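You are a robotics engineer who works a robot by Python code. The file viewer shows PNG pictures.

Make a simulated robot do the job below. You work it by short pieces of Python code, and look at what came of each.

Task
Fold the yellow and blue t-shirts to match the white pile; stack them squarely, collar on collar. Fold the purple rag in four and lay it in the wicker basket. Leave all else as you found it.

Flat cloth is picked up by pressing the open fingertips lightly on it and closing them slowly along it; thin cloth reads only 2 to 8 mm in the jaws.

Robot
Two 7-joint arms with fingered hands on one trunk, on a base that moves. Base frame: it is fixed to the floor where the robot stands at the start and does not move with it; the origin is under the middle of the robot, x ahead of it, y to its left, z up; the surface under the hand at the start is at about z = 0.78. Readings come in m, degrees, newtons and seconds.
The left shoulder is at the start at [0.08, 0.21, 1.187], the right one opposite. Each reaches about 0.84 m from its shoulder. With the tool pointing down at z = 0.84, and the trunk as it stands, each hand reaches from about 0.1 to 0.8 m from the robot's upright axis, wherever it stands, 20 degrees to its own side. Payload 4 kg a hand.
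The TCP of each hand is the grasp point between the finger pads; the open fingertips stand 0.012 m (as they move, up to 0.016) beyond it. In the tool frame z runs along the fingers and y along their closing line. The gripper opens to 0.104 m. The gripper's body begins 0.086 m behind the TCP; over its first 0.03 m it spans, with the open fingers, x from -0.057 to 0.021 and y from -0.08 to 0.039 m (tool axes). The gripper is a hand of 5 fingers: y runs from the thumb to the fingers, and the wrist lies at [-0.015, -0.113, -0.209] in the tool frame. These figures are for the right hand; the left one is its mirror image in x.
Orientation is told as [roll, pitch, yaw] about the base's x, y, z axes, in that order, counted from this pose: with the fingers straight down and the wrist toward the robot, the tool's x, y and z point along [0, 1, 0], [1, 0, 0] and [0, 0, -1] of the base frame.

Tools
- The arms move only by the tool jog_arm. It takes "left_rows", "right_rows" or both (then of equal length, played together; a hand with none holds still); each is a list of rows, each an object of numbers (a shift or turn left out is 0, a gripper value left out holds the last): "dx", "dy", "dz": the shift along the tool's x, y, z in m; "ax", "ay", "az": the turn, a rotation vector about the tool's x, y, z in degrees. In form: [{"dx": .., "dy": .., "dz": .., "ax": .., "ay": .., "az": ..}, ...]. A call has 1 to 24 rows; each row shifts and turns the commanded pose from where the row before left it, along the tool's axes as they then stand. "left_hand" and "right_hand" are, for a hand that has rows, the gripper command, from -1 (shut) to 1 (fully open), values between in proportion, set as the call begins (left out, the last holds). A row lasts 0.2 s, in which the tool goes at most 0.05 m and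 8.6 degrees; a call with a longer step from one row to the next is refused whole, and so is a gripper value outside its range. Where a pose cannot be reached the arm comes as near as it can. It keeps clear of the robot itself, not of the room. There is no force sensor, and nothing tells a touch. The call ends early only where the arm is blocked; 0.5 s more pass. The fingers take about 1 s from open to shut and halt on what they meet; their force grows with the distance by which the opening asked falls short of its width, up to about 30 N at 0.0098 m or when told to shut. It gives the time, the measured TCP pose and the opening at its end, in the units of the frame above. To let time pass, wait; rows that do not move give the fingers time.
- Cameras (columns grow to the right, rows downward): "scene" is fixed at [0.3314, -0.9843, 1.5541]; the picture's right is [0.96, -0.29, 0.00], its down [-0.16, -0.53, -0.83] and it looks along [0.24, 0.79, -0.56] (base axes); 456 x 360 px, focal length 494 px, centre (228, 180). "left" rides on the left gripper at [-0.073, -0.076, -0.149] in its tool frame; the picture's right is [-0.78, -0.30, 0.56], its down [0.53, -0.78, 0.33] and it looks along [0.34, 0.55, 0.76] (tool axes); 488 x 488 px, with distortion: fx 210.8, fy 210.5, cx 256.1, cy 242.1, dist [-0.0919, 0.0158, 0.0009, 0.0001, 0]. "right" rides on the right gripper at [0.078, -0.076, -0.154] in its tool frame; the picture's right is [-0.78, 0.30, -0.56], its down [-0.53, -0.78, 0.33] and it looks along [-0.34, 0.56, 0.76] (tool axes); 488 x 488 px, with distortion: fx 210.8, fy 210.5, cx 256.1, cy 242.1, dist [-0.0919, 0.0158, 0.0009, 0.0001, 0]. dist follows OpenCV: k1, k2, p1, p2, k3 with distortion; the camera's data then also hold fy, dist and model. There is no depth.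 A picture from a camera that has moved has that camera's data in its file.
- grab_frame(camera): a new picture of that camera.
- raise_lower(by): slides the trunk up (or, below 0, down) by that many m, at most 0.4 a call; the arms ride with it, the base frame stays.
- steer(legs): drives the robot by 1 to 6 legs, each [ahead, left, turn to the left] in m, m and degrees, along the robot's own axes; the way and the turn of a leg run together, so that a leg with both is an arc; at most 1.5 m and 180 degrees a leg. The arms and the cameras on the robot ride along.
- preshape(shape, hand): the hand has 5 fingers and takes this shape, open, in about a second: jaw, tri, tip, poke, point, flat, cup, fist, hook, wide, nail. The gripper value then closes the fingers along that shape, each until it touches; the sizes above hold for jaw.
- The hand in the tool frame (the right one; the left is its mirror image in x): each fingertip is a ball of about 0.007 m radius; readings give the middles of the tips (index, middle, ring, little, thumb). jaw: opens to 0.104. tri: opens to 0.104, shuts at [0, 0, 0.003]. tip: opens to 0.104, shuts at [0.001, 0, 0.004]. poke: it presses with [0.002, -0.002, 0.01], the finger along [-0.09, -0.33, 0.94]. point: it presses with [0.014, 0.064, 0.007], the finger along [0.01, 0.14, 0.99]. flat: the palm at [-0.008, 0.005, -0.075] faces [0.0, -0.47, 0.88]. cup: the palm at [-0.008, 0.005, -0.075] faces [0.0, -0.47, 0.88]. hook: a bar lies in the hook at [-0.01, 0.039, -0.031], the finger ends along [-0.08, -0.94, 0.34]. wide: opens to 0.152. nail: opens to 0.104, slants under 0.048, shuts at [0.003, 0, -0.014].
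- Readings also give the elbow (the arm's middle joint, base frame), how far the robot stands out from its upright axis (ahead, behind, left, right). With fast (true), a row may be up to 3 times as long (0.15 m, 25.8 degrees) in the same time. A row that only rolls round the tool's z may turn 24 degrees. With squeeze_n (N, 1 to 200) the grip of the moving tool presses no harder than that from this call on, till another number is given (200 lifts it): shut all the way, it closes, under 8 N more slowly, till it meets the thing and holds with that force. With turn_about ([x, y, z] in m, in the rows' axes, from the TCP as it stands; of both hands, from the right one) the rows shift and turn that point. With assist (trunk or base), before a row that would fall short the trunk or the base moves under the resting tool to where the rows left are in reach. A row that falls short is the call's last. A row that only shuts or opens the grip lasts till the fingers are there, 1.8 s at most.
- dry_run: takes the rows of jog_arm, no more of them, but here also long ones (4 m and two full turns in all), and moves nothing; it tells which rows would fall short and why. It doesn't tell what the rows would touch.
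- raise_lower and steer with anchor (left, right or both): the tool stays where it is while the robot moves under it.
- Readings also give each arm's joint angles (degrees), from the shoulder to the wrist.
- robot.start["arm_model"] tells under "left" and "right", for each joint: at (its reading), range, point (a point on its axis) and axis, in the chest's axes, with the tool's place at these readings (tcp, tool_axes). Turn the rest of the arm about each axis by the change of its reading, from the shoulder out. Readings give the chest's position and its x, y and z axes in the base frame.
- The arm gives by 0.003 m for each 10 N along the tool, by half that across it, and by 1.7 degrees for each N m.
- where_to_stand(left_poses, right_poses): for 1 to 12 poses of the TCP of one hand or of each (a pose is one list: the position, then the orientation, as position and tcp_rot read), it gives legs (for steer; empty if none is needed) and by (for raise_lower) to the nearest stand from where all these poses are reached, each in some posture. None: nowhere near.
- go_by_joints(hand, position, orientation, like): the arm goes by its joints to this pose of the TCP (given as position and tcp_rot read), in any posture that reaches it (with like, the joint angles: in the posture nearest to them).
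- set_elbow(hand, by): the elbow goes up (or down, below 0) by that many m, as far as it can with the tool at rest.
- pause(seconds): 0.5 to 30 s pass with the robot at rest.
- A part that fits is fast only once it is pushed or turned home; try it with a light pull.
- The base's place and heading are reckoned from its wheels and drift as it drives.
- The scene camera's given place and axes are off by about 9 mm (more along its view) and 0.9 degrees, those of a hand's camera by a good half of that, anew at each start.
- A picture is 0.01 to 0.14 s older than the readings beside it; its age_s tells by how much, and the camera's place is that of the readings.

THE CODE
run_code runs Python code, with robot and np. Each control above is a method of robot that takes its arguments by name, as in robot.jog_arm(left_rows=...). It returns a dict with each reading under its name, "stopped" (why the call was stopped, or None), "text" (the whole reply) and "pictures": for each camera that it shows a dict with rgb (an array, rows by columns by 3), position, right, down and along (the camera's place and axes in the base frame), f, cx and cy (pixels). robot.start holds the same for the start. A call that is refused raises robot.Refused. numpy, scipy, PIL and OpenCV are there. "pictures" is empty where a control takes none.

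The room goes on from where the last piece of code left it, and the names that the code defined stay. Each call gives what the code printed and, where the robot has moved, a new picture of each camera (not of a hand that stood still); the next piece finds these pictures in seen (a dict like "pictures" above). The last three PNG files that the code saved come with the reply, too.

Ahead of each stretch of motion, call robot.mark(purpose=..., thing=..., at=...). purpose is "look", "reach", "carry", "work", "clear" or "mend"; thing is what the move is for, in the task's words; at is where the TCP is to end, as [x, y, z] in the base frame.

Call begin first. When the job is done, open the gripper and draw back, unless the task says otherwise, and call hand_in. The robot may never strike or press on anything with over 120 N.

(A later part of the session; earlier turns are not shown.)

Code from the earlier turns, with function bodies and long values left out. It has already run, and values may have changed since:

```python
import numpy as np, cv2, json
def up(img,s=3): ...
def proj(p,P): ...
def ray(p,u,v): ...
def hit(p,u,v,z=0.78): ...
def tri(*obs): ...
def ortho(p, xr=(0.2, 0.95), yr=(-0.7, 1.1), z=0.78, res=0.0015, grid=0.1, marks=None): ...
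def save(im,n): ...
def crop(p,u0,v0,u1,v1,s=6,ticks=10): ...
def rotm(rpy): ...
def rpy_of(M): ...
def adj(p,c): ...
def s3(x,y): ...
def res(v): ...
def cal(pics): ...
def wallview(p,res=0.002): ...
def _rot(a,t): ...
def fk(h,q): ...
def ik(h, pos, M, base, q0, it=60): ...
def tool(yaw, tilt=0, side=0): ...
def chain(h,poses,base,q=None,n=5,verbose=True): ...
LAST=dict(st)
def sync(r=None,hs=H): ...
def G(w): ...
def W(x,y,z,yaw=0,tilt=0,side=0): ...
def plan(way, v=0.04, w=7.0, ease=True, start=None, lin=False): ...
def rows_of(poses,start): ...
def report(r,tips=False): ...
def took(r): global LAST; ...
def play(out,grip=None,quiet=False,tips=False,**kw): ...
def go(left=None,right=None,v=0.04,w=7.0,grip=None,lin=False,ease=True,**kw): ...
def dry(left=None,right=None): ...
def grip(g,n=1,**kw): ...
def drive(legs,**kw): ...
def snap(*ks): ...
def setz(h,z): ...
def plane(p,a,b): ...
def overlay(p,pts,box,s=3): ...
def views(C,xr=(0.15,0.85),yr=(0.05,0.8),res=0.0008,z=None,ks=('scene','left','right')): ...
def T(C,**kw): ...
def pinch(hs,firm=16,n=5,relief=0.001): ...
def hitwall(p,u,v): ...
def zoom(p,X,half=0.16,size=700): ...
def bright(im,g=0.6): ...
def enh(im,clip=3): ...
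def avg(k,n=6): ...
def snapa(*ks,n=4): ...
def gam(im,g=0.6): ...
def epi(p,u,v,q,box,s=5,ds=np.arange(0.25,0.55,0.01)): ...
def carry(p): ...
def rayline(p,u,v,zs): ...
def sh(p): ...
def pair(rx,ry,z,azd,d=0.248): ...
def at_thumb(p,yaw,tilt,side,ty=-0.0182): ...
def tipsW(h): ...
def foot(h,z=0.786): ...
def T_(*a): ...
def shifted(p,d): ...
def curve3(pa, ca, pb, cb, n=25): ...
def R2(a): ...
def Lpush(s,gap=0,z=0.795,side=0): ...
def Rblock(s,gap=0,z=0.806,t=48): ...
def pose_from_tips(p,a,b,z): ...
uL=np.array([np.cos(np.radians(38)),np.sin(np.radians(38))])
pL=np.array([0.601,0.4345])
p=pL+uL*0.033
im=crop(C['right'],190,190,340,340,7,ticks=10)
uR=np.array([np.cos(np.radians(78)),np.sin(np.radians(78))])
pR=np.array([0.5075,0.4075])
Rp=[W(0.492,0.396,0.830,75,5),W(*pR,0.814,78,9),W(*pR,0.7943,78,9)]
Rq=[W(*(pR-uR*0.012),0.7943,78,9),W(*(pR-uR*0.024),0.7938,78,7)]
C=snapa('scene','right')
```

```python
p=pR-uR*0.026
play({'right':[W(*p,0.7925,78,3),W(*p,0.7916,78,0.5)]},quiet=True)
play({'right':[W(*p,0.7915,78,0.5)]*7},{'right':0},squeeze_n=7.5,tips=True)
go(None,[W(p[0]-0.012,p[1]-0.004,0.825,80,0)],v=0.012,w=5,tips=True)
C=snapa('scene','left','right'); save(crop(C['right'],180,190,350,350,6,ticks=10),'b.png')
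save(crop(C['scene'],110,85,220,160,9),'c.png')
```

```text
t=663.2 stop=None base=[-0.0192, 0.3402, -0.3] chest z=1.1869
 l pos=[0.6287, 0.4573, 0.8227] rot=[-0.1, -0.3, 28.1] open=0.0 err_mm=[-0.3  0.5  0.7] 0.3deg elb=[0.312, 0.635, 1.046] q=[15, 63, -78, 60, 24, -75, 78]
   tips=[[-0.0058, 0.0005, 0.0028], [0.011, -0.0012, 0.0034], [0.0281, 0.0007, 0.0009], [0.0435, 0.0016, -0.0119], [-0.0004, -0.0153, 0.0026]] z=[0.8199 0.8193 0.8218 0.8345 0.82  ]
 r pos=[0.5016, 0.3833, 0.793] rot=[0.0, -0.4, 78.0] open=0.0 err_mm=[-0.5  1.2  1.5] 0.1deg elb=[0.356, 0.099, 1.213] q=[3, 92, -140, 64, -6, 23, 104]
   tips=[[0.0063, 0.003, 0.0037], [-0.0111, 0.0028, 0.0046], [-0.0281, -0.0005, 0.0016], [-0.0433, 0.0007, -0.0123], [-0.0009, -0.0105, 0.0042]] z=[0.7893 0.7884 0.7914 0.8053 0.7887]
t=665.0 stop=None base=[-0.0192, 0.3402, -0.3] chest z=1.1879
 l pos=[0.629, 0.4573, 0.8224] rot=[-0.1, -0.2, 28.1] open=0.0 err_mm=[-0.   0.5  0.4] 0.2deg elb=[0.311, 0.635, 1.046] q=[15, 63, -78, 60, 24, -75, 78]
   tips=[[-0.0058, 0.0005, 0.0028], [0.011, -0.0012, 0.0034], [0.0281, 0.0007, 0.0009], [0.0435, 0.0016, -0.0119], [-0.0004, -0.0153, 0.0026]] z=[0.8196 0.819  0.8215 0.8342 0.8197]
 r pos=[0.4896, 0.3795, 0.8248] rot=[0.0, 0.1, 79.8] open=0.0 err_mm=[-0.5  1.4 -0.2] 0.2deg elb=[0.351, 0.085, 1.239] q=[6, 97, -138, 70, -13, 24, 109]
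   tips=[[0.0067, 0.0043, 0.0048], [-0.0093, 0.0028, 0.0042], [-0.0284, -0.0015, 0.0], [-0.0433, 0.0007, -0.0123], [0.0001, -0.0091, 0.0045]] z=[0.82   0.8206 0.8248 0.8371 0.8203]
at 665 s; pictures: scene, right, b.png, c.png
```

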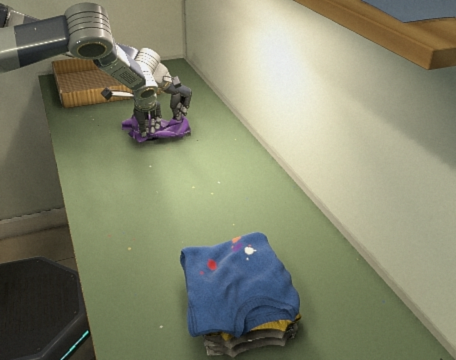

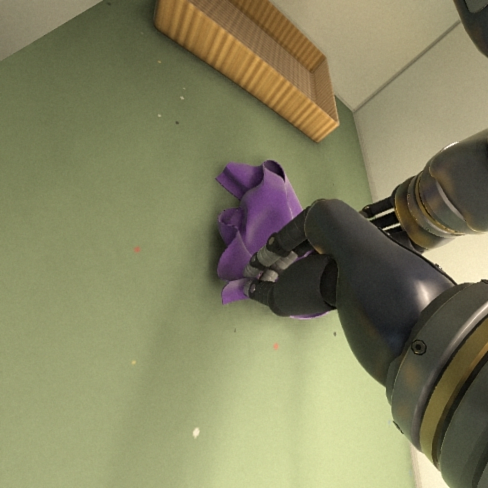

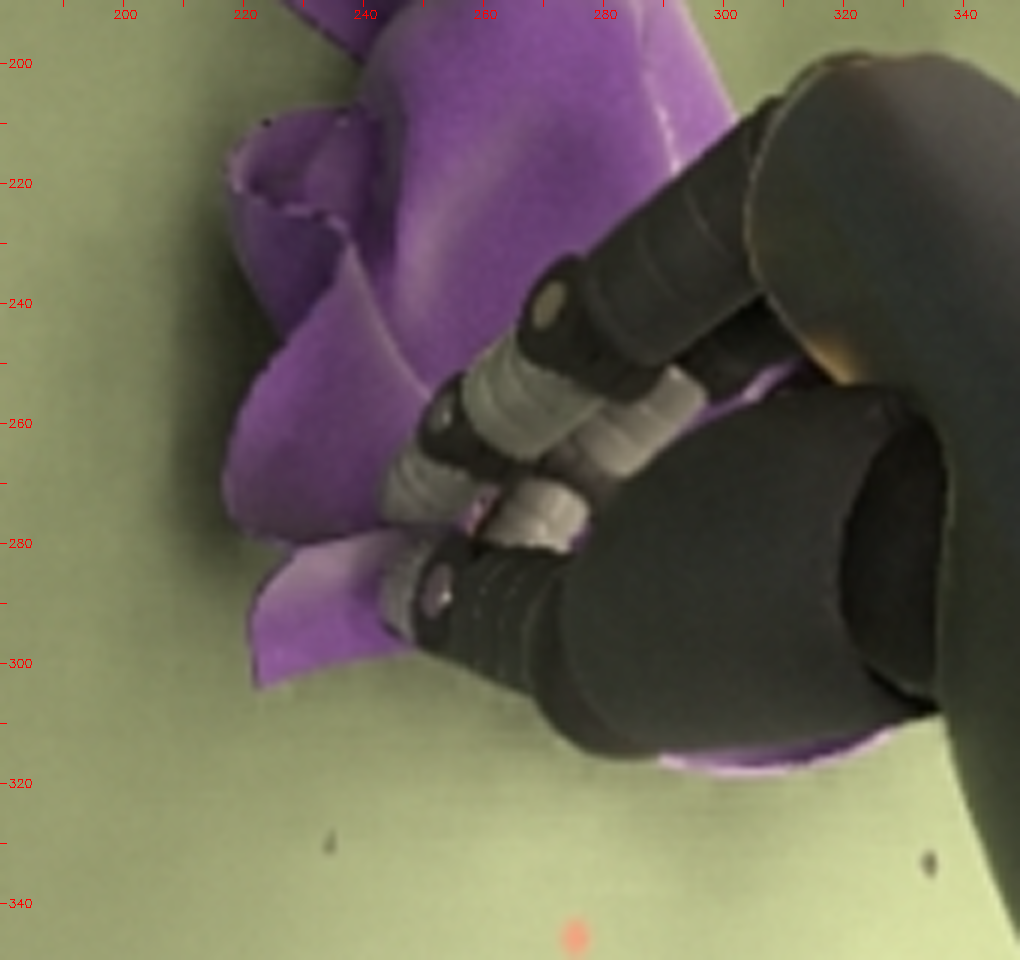

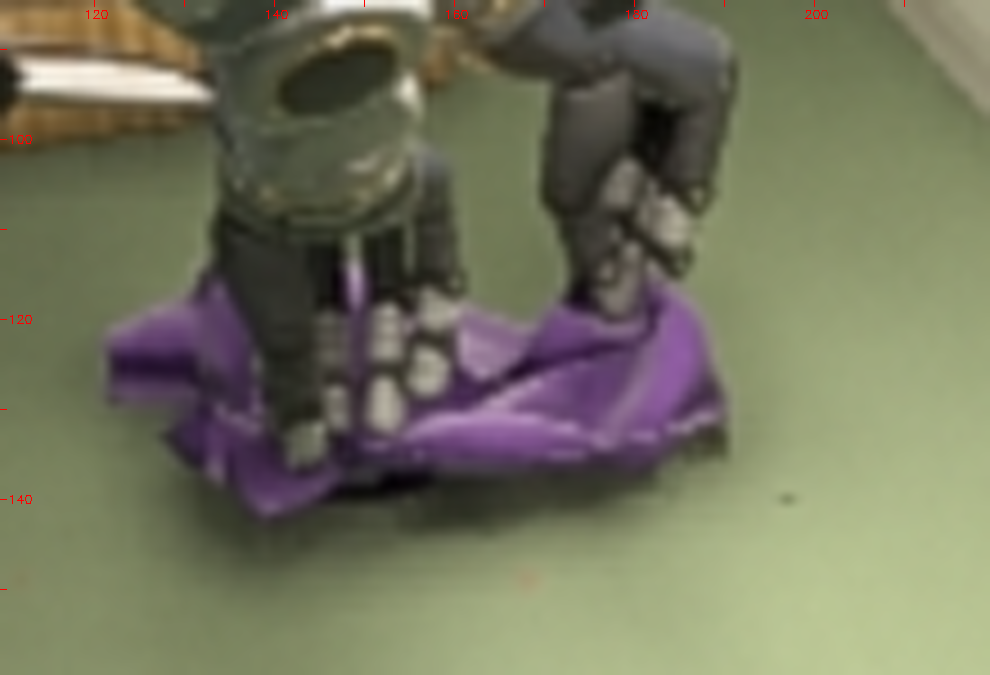

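```python
Lp=[W(0.622,0.455,0.875,0,0),W(0.605,0.452,0.95,-42,2),W(0.585,0.455,1.02,-74,4),W(0.572,0.46,1.065,-86,6)]
Rp=[W(0.462,0.39,0.875,81,0),W(0.425,0.415,0.95,84,2),W(0.392,0.442,1.02,86,4),W(0.377,0.46,1.065,87,6)]
dry(Lp,Rp)
q=chain('right',[(0.462,0.39,0.875,81,0,0),(0.425,0.415,0.95,84,2,0),(0.392,0.442,1.02,86,4,0),(0.377,0.46,1.065,87,6,0),(0.37,0.36,0.93,87,0,0),(0.37,0.235,0.81,87,10,0),(0.37,0.35,0.9,87,0,0),(0.37,0.46,0.80,87,-20,0)],(-0.019,0.34,-0.3,1.187),LAST['right_joint angles'])
q=chain('left',[(0.605,0.452,0.95,-42,2,0),(0.572,0.46,1.065,-86,6,0),(0.575,0.36,0.93,-87,0,0),(0.575,0.235,0.81,-87,-10,0),(0.575,0.35,0.9,-87,0,0),(0.575,0.46,0.80,-87,25,0)],(-0.019,0.34,-0.3,1.187),LAST['left_joint angles'])
```

```text
every row is in reach
left fingertips at the last pose, as now bent (base frame): [[0.566, 0.46, 1.062], [0.583, 0.462, 1.062], [0.6, 0.463, 1.064], [0.615, 0.463, 1.078], [0.571, 0.475, 1.062]]
right fingertips at the last pose, as now bent (base frame): [[0.37, 0.467, 1.061], [0.387, 0.465, 1.061], [0.404, 0.459, 1.065], [0.419, 0.459, 1.077], [0.376, 0.453, 1.06]]
r [ 0.46  0.39  0.88 81.    0.    0.  ] err 0.000 [   6.  106. -138.   80.  -12.   22.  114.] elb [0.34 0.09 1.29] wr [0.46 0.28 1.08]
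r [ 0.42  0.42  0.95 84.    2.    0.  ] err 0.000 [   6.  118. -133.   89.   -9.   24.  118.] elb [0.32 0.09 1.34] wr [0.43 0.29 1.16]
r [ 0.39  0.44  1.02 86.    4.    0.  ] err 0.000 [  11.  123. -119.   93.  -25.   29.  138.] elb [0.3  0.07 1.36] wr [0.4  0.31 1.22]
r [ 0.38  0.46  1.06 87.    6.    0.  ] err 0.000 [  13.  123. -108.   93.  -34.   34.  148.] elb [0.3  0.05 1.36] wr [0.39 0.32 1.26]
r [ 0.37  0.36  0.93 87.    0.    0.  ] err 0.000 [  22.  112. -121.  103.  -44.   23.  139.] elb [0.31 0.01 1.31] wr [0.38 0.25 1.14]
r [ 0.37  0.24  0.81 87.   10.    0.  ] err 0.000 [  55.   79. -123.   96.  -50.   33.  100.] elb [ 0.22 -0.12  1.14] wr [0.38 0.09 1.  ]
r [ 0.37  0.35  0.9  87.    0.    0.  ] err 0.000 [  23.  108. -124.  103.  -47.   21.  138.] elb [0.32 0.   1.29] wr [0.38 0.24 1.11]
r [  0.37   0.46   0.8   87.   -20.     0.  ] err 0.000 [ -21.  100. -144.   72.  -47.   29.  160.] elb [0.34 0.22 1.25] wr [0.38 0.42 1.04]
l [  0.6    0.45   0.95 -42.     2.     0.  ] err 0.000 [ 34.  75. -76.  72.  76. -60.  -8.] elb [0.29 0.73 1.1 ] wr [0.53 0.54 1.16]
l [  0.57   0.46   1.06 -86.     6.     0.  ] err 0.000 [ 29.  85. -62.  53. 107. -89. -60.] elb [0.32 0.71 1.15] wr [0.58 0.6  1.26]
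l [  0.57   0.36   0.93 -87.     0.     0.  ] err 0.000 [ 16.  75. -71.  50.  98. -74. -59.] elb [0.34 0.64 1.11] wr [0.58 0.47 1.14]
l [  0.57   0.24   0.81 -87.   -10.     0.  ] err 0.000 [-18.  73. -73.  12.  95. -64. -65.] elb [0.34 0.48 1.1 ] wr [0.59 0.31 1.04]
l [  0.57   0.35   0.9  -87.     0.     0.  ] err 0.000 [ 14.  73. -72.  48.  97. -71. -61.] elb [0.34 0.64 1.09] wr [0.58 0.46 1.11]
l [  0.57   0.46   0.8  -87.    25.     0.  ] err 0.000 [  23.   58.  -59.   23.  114.  -80. -105.] elb [0.29 0.66 1.02] wr [0.58 0.65 0.94]
at 665 s; pictures: scene
```

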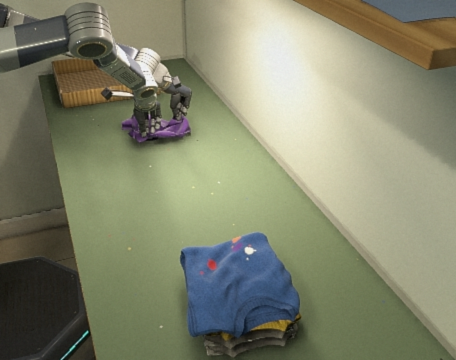

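```python
Lp=[W(0.620,0.455,0.875,0,0),W(0.598,0.452,0.95,-42,2),W(0.575,0.45,1.02,-74,4),W(0.560,0.45,1.06,-86,6)]
Rp=[W(0.460,0.39,0.875,81,0),W(0.420,0.412,0.95,84,2),W(0.385,0.436,1.02,86,4),W(0.368,0.45,1.06,87,6)]
robot.mark(purpose='work',thing='purple rag',at=[0.46,0.45,1.06])
go(Lp,Rp,v=0.022,w=7,grip={'left':0,'right':0},squeeze_n=11,tips=True)
C=snapa('scene','left','right')
save(crop(C['scene'],70,0,220,150,6),'a.png')
save(crop(C['left'],120,60,488,488,2,ticks=20),'b.png')
save(crop(C['right'],100,140,488,488,2,ticks=20),'c.png')
```

```text
t=670.5 stop=None base=[-0.0192, 0.3402, -0.3] chest z=1.1875
 l pos=[0.56, 0.4512, 1.0605] rot=[0.0, -6.3, -86.1] open=0.0 err_mm=[0.  1.2 0.5] 0.3deg elb=[0.312, 0.708, 1.142] q=[29, 83, -59, 57, 104, -89, -57]
   tips=[[-0.0063, -0.0017, 0.0027], [0.0113, -0.0025, 0.0022], [0.0281, 0.0007, 0.0009], [0.0435, 0.0016, -0.0119], [-0.0004, -0.0153, 0.0026]] z=[1.0576 1.058  1.0597 1.0725 1.0562]
 r pos=[0.3677, 0.4518, 1.0599] rot=[-0.1, -5.8, 87.1] open=0.0 err_mm=[-0.3  1.8 -0.1] 0.2deg elb=[0.317, 0.024, 1.297] q=[18, 111, -94, 96, -58, 42, 163]
   tips=[[0.0059, 0.0041, 0.0051], [-0.0115, 0.0033, 0.004], [-0.0284, -0.0015, 0.0], [-0.0433, 0.0007, -0.0123], [-0.0006, -0.0084, 0.0041]] z=[1.0552 1.0563 1.0598 1.0723 1.055 ]
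at 673 s; pictures: scene, right, left, a.png, b.png, c.png
```

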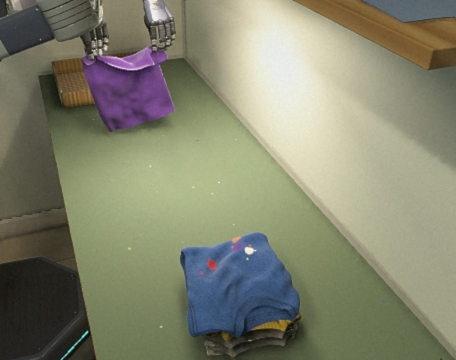

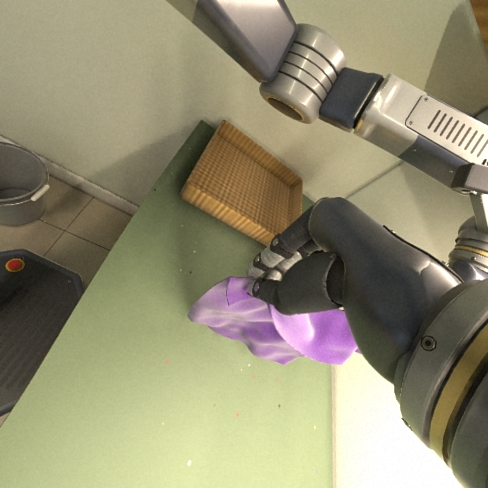

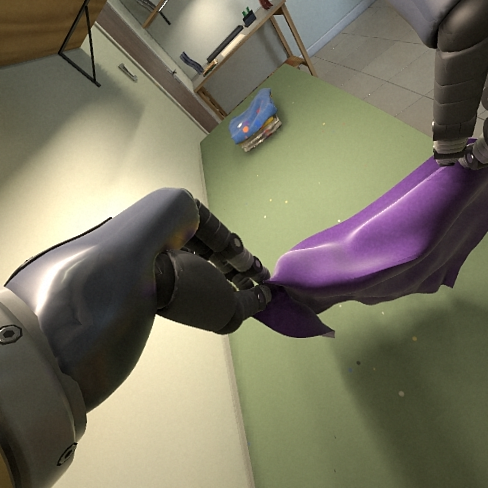

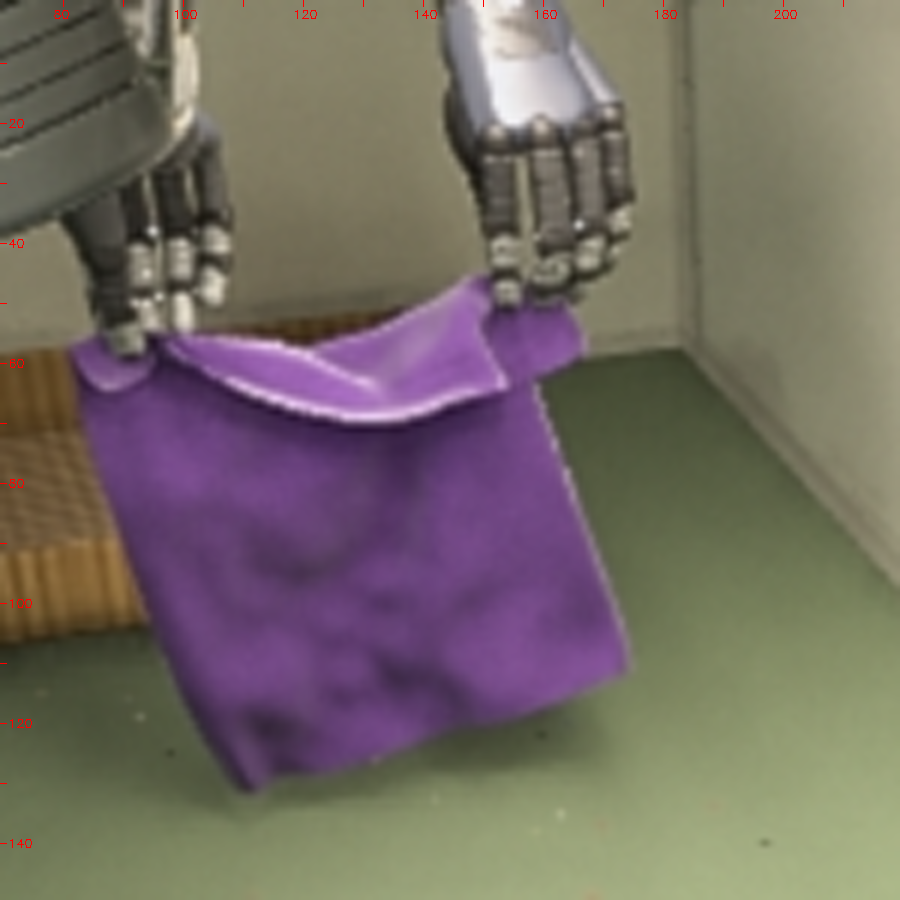

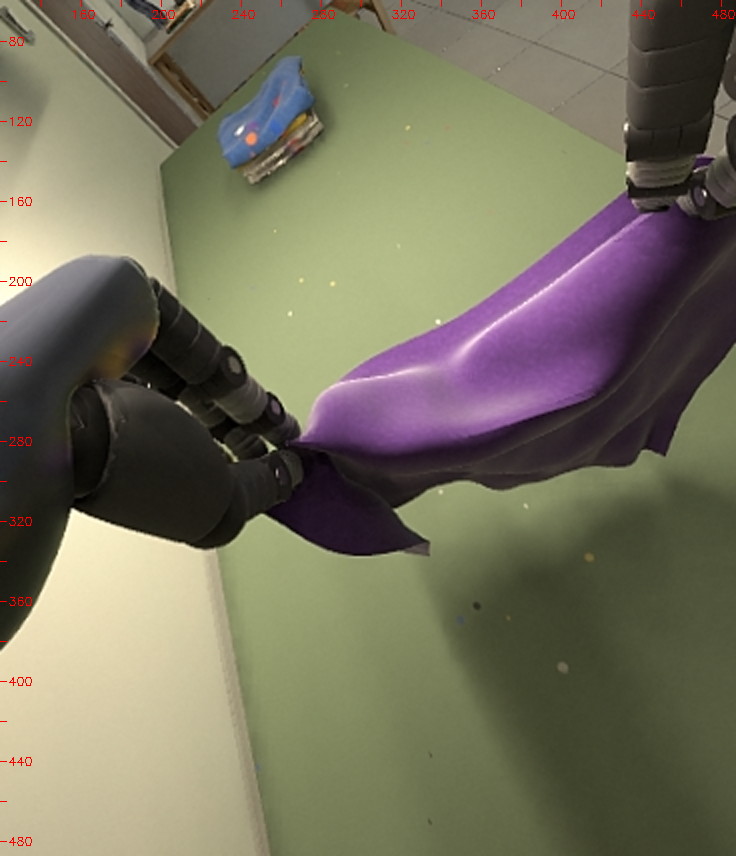

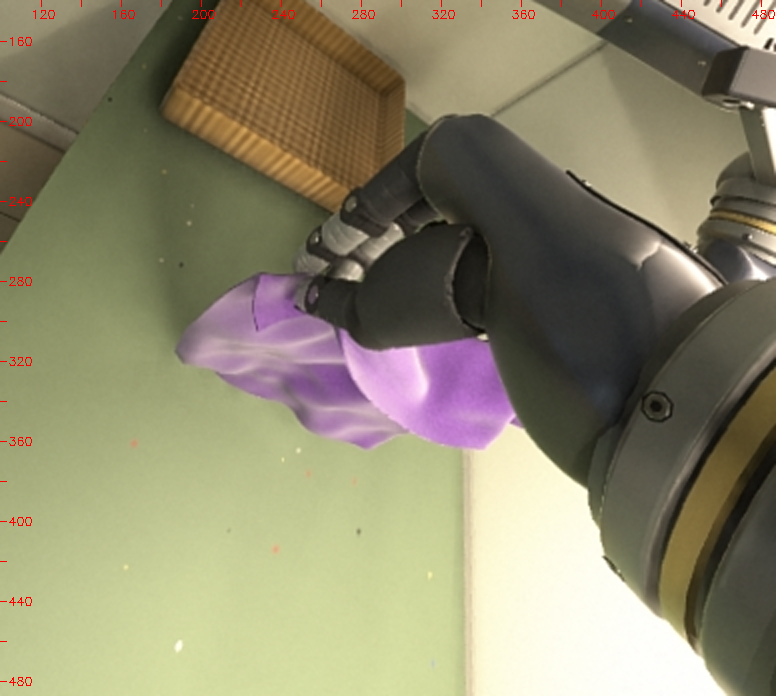

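```python
Cs=dict(C); Cs['scene']=shifted(C['scene'],np.array([0.006,-0.010,0]))
print('C',T(Cs,s=(111,131),r=(188,316),l=(452,287)),T(Cs,s=(111,131),r=(188,316)))
print('D',T(Cs,s=(174,110),l=(333,335)))
print('B',T(Cs,s=(87,64.5),r=(228,305)))
print('top edge'); E=curve3(C['right'],[(272,325),(285,345),(310,359),(340,364),(355,350)],Cs['scene'],[(97,57),(110,65),(122,69),(135,69.5),(153,64)])
print(LAST['text'].split('right_position')[1][:700])
save(crop(C['scene'],75,35,185,140,9,ticks=5),'a.png')
```

```text
C (array([0.393 , 0.4645, 0.7961]), [0.0042, 0.0023, 0.0061]) (array([0.3965, 0.4654, 0.7931]), [0.0003, 0.0003])
D (array([0.5908, 0.4727, 0.8346]), [0.0165, 0.0165])
B (array([0.3555, 0.4234, 1.0381]), [0.0034, 0.0034])
top edge
(272, 325) [111.2  65.4] [0.42  0.429 1.025] 0.0001
(285, 345) [122.3  69. ] [0.45  0.418 1.016] 0.0
(310, 359) [137.5  68.7] [0.494 0.414 1.014] 0.0
(340, 364) [153.  64.] [0.541 0.419 1.022] 0.0
(355, 350) [153.  64.] [0.548 0.436 1.027] 0.0116
: [0.3677, 0.4518, 1.0599]
right_tcp_rot: [-0.1, -5.8, 87.1]
right_opening: 0.0
right_shape: jaw
right_fingertips: [[0.0059, 0.0041, 0.0051], [-0.0115, 0.0033, 0.004], [-0.0284, -0.0015, 0.0], [-0.0433, 0.0007, -0.0123], [-0.0006, -0.0084, 0.0041]]
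right_joint angles: [18.0, 111.2, -94.4, 96.0, -58.0, 42.0, 163.1]
right_elbow: [0.317, 0.024, 1.297]
left joints allow a turn about the tool's z of: [40.0, -200.0]
right joints allow a turn about the tool's z of: [0.0, -120.0]
trunk travel left (down, up): [-0.562, 0.278]
robot x, y, heading: [-0.0192, 0.3402, -0.3]
stands out: [0.64, 0.27, 0.44, 0.38]
chest position: [-0.0171, 0.3411, 1.1875]
chest axes: [[1.0, -0.0056, -0.0032], [0.0056, 1.0, -
at 673 s; pictures: a.png
```

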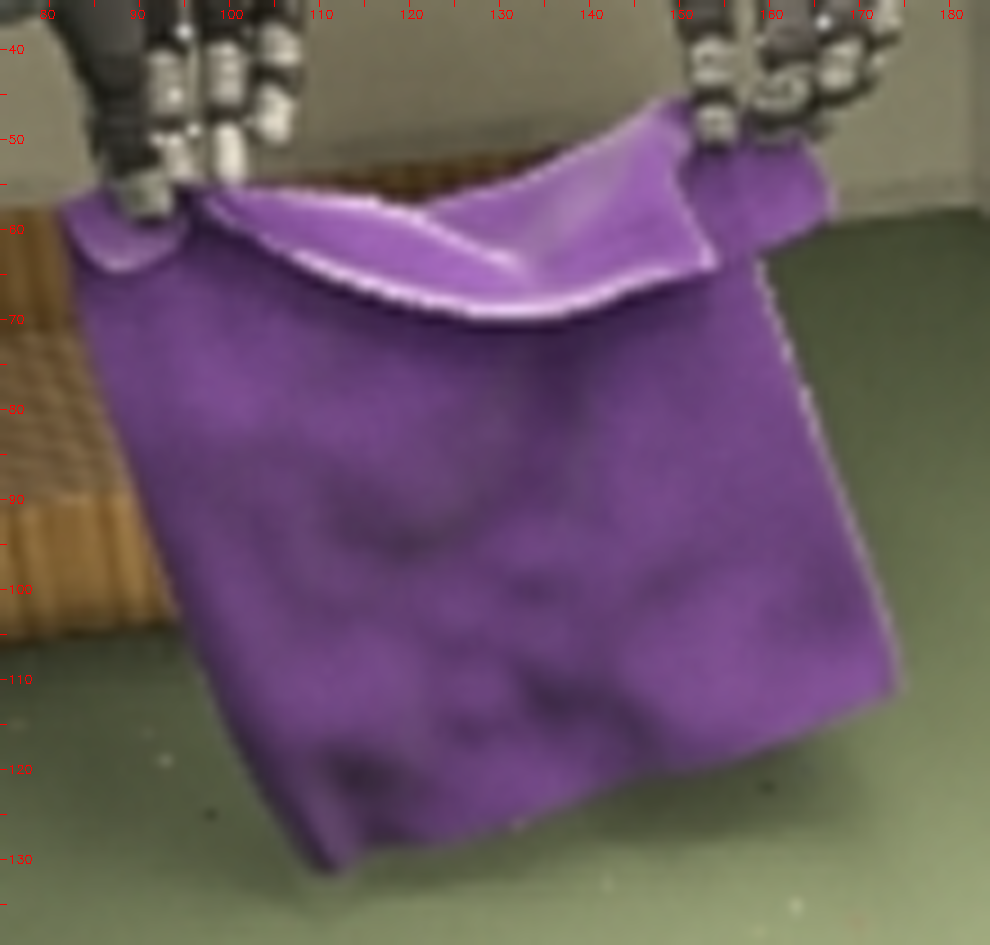

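```python
Lp=[W(0.570,0.45,1.045,-88,6)]; Rp=[W(0.354,0.45,1.066,87,6)]
dry(Lp,Rp)
go(Lp,Rp,v=0.006,w=3,tips=True)
C=snapa('scene','left','right')
save(crop(C['scene'],70,25,200,150,8,ticks=5),'a.png')
save(crop(C['left'],220,100,488,380,3,ticks=20),'b.png')
save(crop(C['right'],160,230,400,400,4,ticks=20),'c.png')
```

```text
every row is in reach
left fingertips at the last pose, as now bent (base frame): [[0.564, 0.452, 1.042], [0.581, 0.453, 1.042], [0.598, 0.452, 1.045], [0.613, 0.452, 1.058], [0.569, 0.465, 1.042]]
right fingertips at the last pose, as now bent (base frame): [[0.348, 0.456, 1.061], [0.365, 0.454, 1.062], [0.381, 0.449, 1.066], [0.396, 0.449, 1.078], [0.354, 0.443, 1.061]]
t=674.3 stop=None base=[-0.0192, 0.3402, -0.3] chest z=1.1869
 l pos=[0.5703, 0.4508, 1.0455] rot=[-0.1, -6.1, -87.8] open=0.0 err_mm=[0.3 0.8 0.5] 0.2deg elb=[0.3179, 0.698, 1.139] q=[27, 83, -60, 52, 104, -90, -62]
   tips=[[-0.0063, -0.0017, 0.0027], [0.0113, -0.0025, 0.0022], [0.0281, 0.0007, 0.0009], [0.0435, 0.0016, -0.0119], [-0.0004, -0.0153, 0.0026]] z=[1.0426 1.043  1.0446 1.0574 1.0413]
 r pos=[0.3534, 0.4513, 1.0665] rot=[-0.1, -5.8, 87.1] open=0.0 err_mm=[-0.6  1.3  0.5] 0.2deg elb=[0.317, 0.02, 1.293] q=[19, 111, -91, 99, -62, 44, 168]
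   tips=[[0.0059, 0.0041, 0.0051], [-0.0115, 0.0033, 0.004], [-0.0284, -0.0015, 0.0], [-0.0433, 0.0007, -0.0123], [-0.0006, -0.0084, 0.0041]] z=[1.0618 1.0629 1.0664 1.0789 1.0616]
at 676 s; pictures: scene, right, left, a.png, b.png, c.png
```

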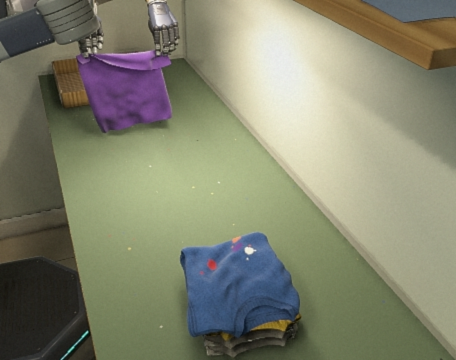

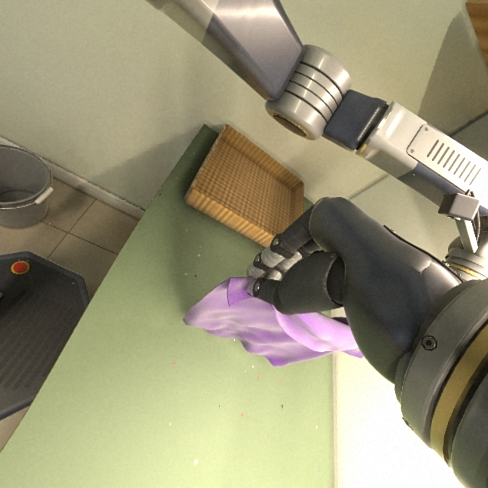

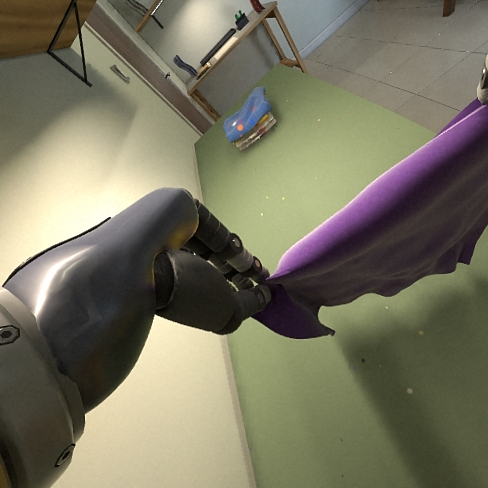

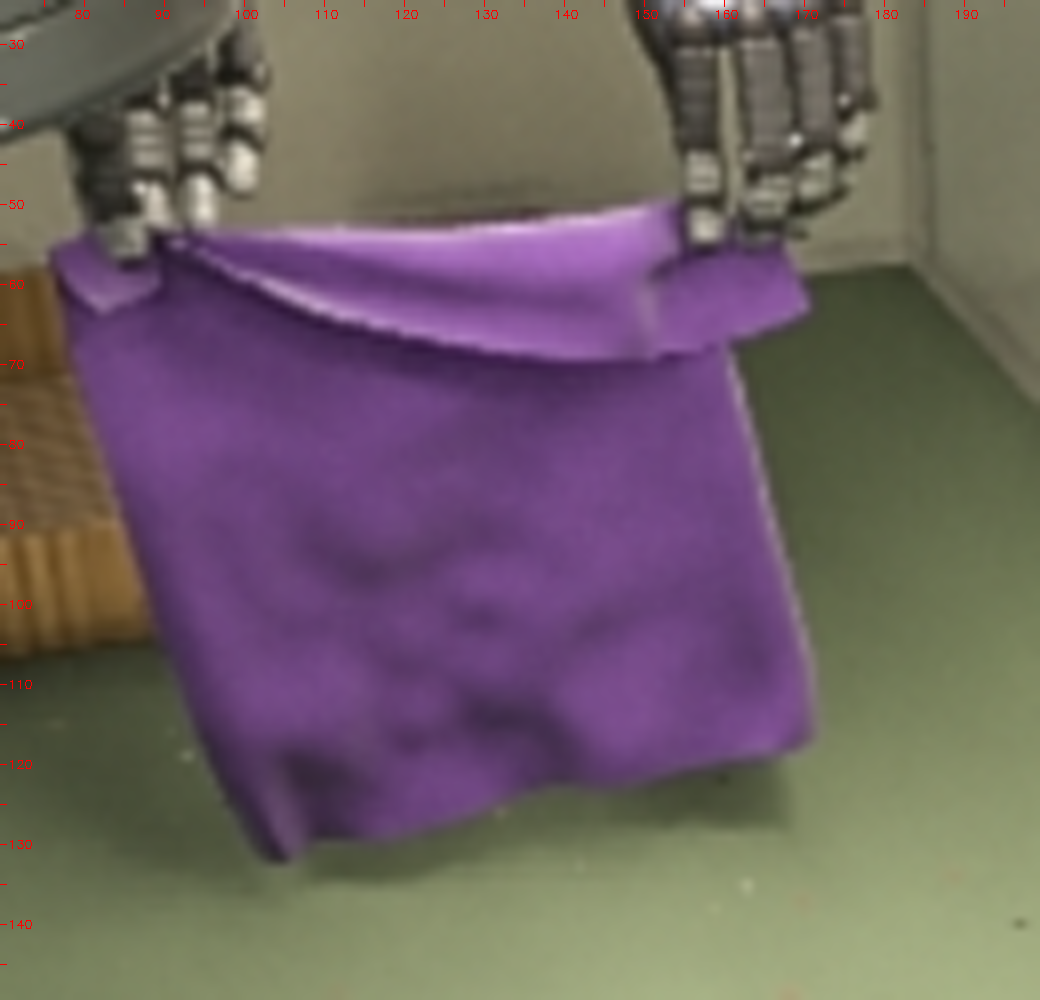

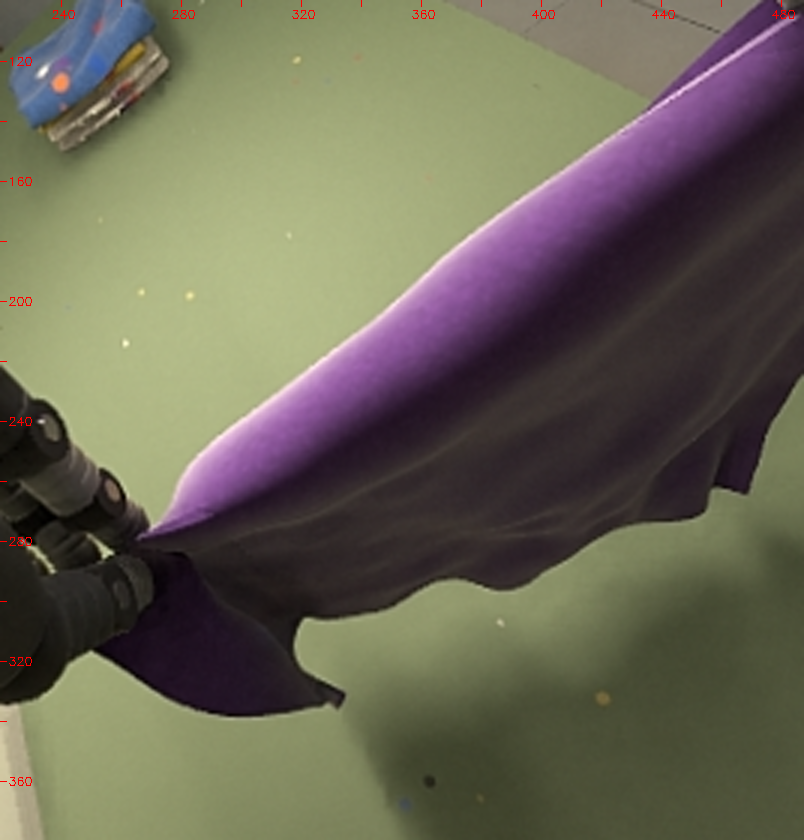

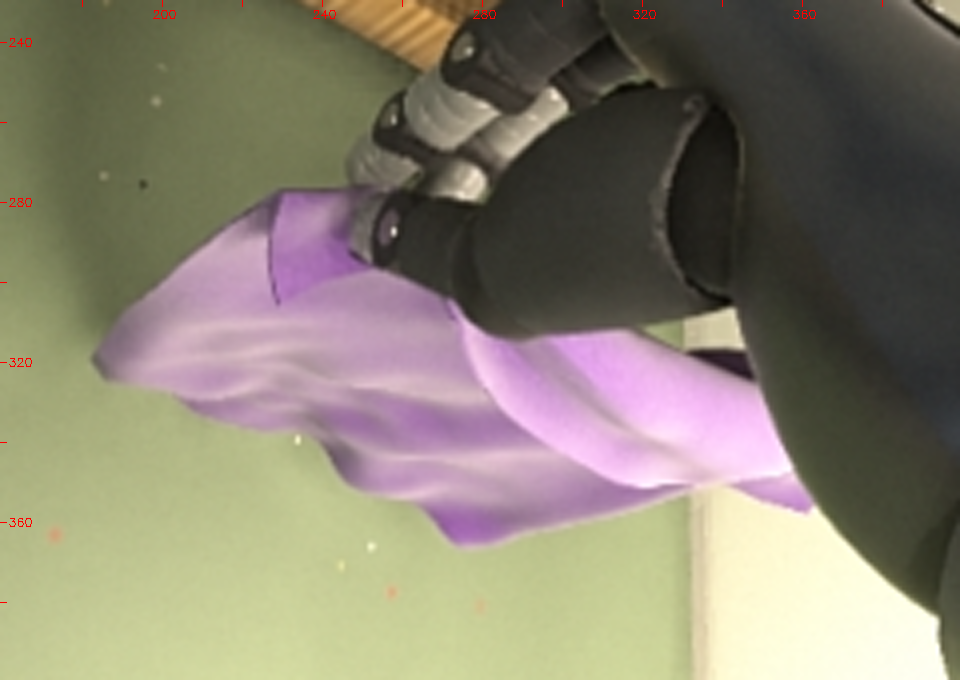

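```python
dy=[-0.025,-0.075,-0.135,-0.195,-0.24,-0.26]
hR=[1.035,0.988,0.933,0.875,0.828,0.806]; hL=[1.016,0.972,0.921,0.868,0.825,0.806]
Lp=[W(0.567,0.45+d*0.915,z,-88,t) for d,z,t in zip(dy,hL,(6,6,8,11,14,14))]
Rp=[W(0.353,0.45+d,z,87,t) for d,z,t in zip(dy,hR,(5,3,0,-6,-12,-14))]
dry(Lp,Rp)
```

```text
every row is in reach
left fingertips at the last pose, as now bent (base frame): [[0.561, 0.213, 0.803], [0.578, 0.214, 0.803], [0.595, 0.213, 0.806], [0.61, 0.215, 0.819], [0.567, 0.227, 0.801]]
right fingertips at the last pose, as now bent (base frame): [[0.347, 0.194, 0.801], [0.364, 0.193, 0.802], [0.38, 0.189, 0.807], [0.396, 0.193, 0.818], [0.353, 0.181, 0.805]]
at 676 s; pictures: scene
```

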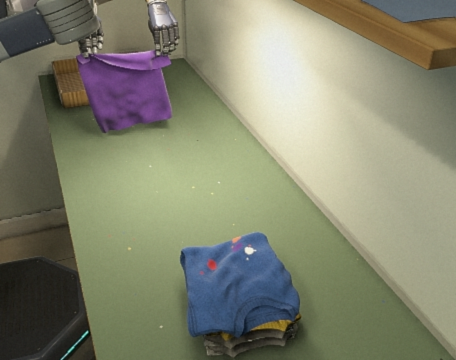

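```python
dy=[-0.025,-0.075,-0.135,-0.195,-0.245,-0.268,-0.262,-0.252]
hR=[1.035,0.988,0.935,0.888,0.853,0.835,0.815,0.802]; hL=[1.016,0.972,0.923,0.881,0.851,0.835,0.815,0.802]
Lp=[W(0.563,0.45+d*0.915,z,-88,t) for d,z,t in zip(dy,hL,(6,8,12,17,21,22,18,12))]
Rp=[W(0.349,0.45+d,z,87,t) for d,z,t in zip(dy,hR,(4,0,-6,-14,-20,-22,-18,-12))]
dry(Lp,Rp)
robot.mark(purpose='work',thing='purple rag',at=[0.456,0.21,0.802])
go(Lp,Rp,v=[0.015,0.02,0.022,0.022,0.018,0.012,0.008,0.006],w=5,tips=True)
C=snapa('scene','left','right')
save(crop(C['scene'],70,90,220,200,7,ticks=10),'a.png')
save(crop(C['left'],180,120,488,488,2,ticks=20),'b.png')
save(crop(C['right'],100,100,400,400,3,ticks=20),'c.png')
```

```text
every row is in reach
left fingertips at the last pose, as now bent (base frame): [[0.557, 0.221, 0.8], [0.574, 0.221, 0.8], [0.591, 0.221, 0.802], [0.606, 0.222, 0.815], [0.563, 0.234, 0.798]]
right fingertips at the last pose, as now bent (base frame): [[0.343, 0.202, 0.797], [0.36, 0.201, 0.798], [0.377, 0.197, 0.803], [0.392, 0.2, 0.814], [0.349, 0.189, 0.8]]
t=683.3 stop=None base=[-0.0191, 0.3402, -0.3] chest z=1.1871
 l pos=[0.5623, 0.2197, 0.803] rot=[0.0, -12.3, -88.1] open=0.0 err_mm=[-0.7  0.3  1. ] 0.3deg elb=[0.322, 0.538, 1.04] q=[-6, 62, -61, 27, 102, -57, -78]
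   tips=[[-0.0063, -0.0017, 0.0027], [0.0113, -0.0025, 0.0022], [0.0281, 0.0007, 0.0009], [0.0435, 0.0016, -0.0119], [-0.0004, -0.0153, 0.0026]] z=[0.8    0.8003 0.8023 0.815  0.7972]
 r pos=[0.3486, 0.1987, 0.8026] rot=[-0.1, 12.1, 87.0] open=0.0 err_mm=[-0.4  0.7  0.6] 0.1deg elb=[0.256, -0.095, 1.202] q=[45, 91, -126, 104, -81, 33, 141]
   tips=[[0.0088, 0.0034, 0.0041], [-0.0115, 0.0033, 0.004], [-0.0284, -0.0015, 0.0], [-0.0433, 0.0007, -0.0123], [-0.0016, -0.008, 0.0038]] z=[0.7979 0.798  0.803  0.8146 0.8006]
at 683 s; pictures: scene, right, left, a.png, b.png, c.png
```

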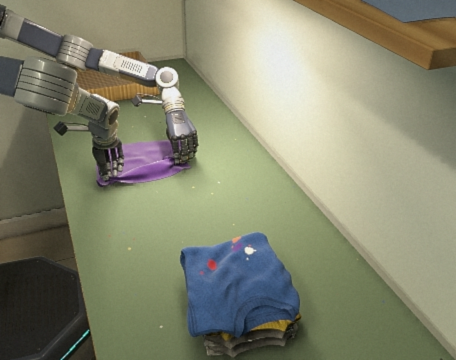

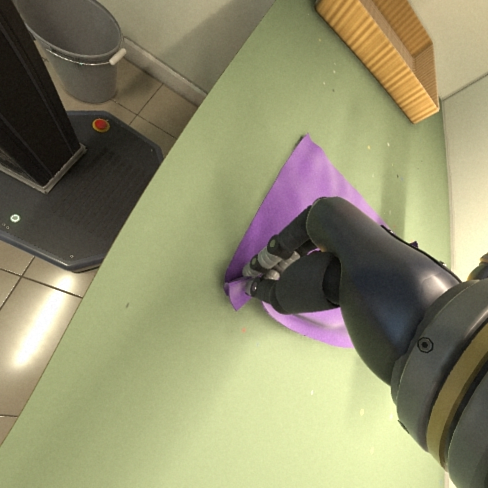

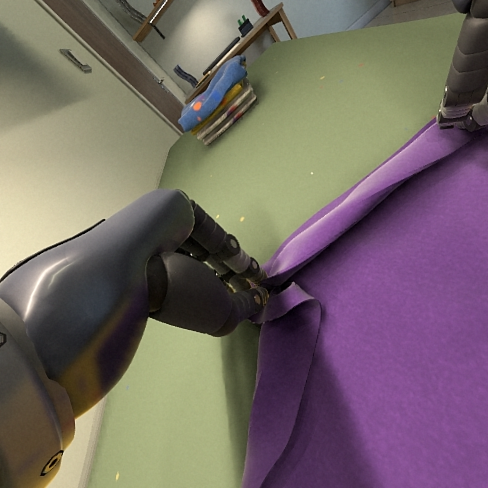

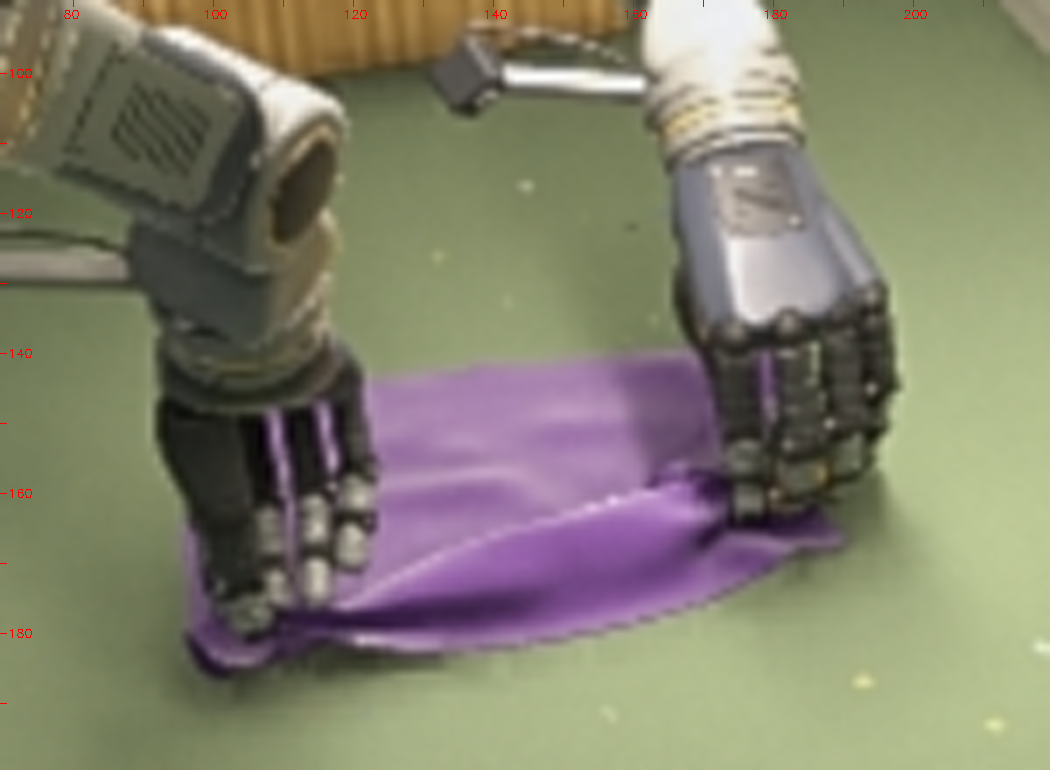

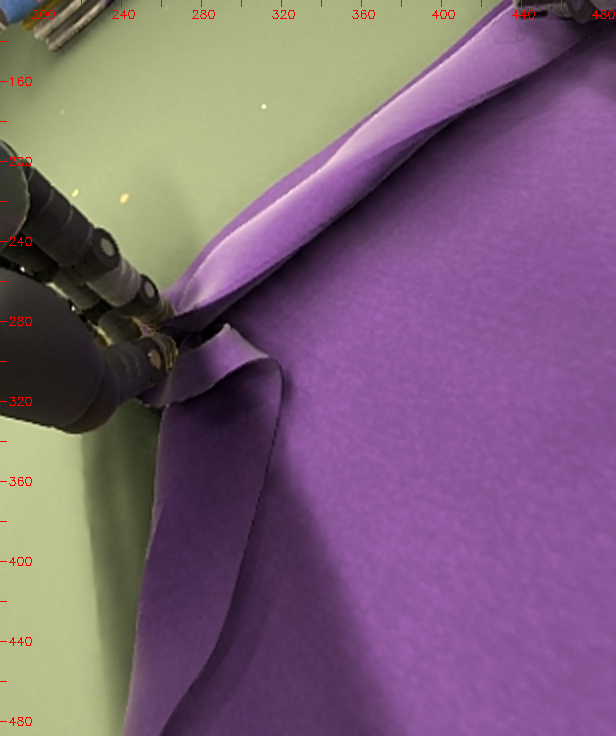

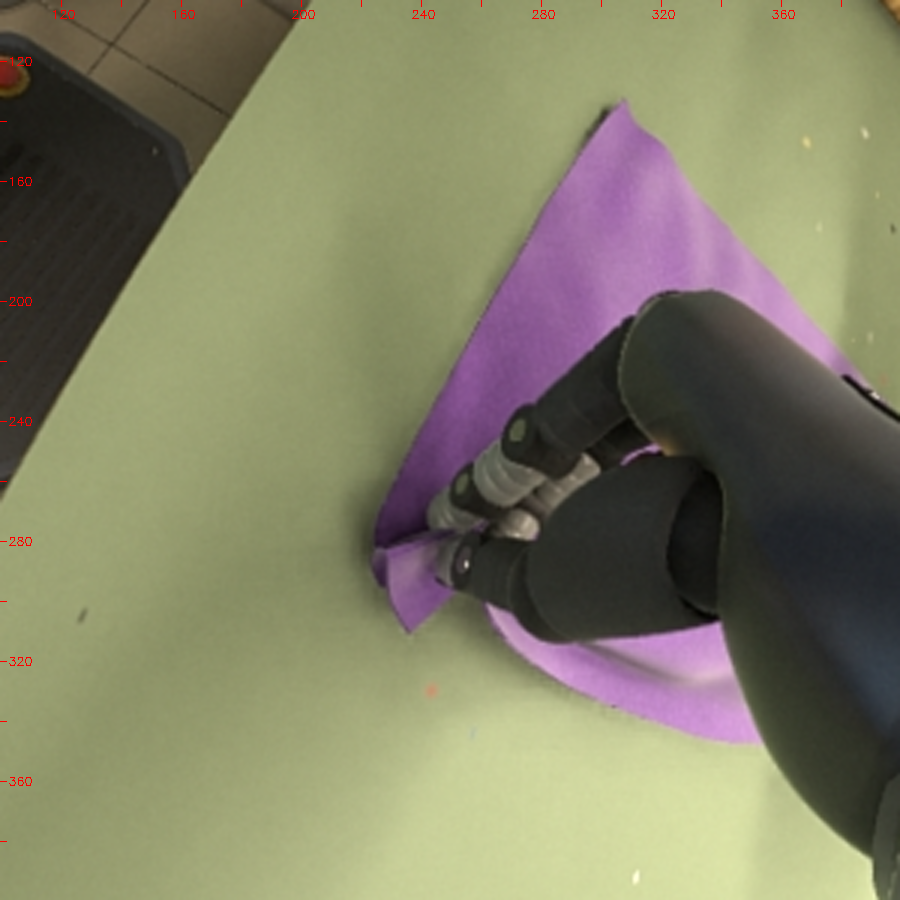

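```python
Lp=[W(0.564,0.216,0.797,-86,4),W(0.570,0.211,0.7945,-80,-3),W(0.580,0.205,0.7945,-70,-4),W(0.590,0.202,0.7945,-60,-4)]
Lq=[W(0.594,0.204,0.82,-54,0),W(0.585,0.225,0.87,-50,3)]
dry(Lp+Lq,None)
robot.mark(purpose='work',thing='purple rag',at=[0.59,0.202,0.7945])
go(Lp,None,v=0.005,w=4,grip={'left':0.036},tips=True)
C=snapa('scene','left')
save(crop(C['left'],180,180,488,488,3,ticks=20),'b.png')
save(crop(C['scene'],70,90,220,200,7,ticks=10),'a.png')
```

```text
every row is in reach
left fingertips at the last pose, as now bent (base frame): [[0.579, 0.223, 0.868], [0.592, 0.234, 0.868], [0.606, 0.244, 0.87], [0.619, 0.252, 0.883], [0.575, 0.237, 0.868]]
t=685.8 stop=None base=[-0.0192, 0.3402, -0.3] chest z=1.1871
 l pos=[0.59, 0.2021, 0.7953] rot=[0.0, 3.7, -59.9] open=0.0355 err_mm=[0.  0.1 0.8] 0.3deg elb=[0.333, 0.497, 1.073] q=[-15, 69, -74, 24, 82, -46, -28]
   tips=[[-0.0064, 0.0248, 0.0042], [0.011, 0.025, 0.0037], [0.0268, 0.0248, 0.0002], [0.042, 0.0264, -0.0117], [-0.0003, -0.0258, 0.0029]] z=[0.7895 0.79   0.7935 0.8053 0.7941]
 r pos=[0.3485, 0.1985, 0.8025] rot=[-0.1, 12.0, 87.0] open=0.0 err_mm=[-0.5  0.5  0.5] 0.1deg elb=[0.256, -0.095, 1.202] q=[45, 91, -126, 104, -81, 33, 141]
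   tips=[[0.0088, 0.0034, 0.0041], [-0.0115, 0.0033, 0.004], [-0.0284, -0.0015, 0.0], [-0.0433, 0.0007, -0.0123], [-0.0016, -0.008, 0.0038]] z=[0.7978 0.7979 0.8029 0.8145 0.8004]
at 686 s; pictures: scene, left, b.png, a.png
```

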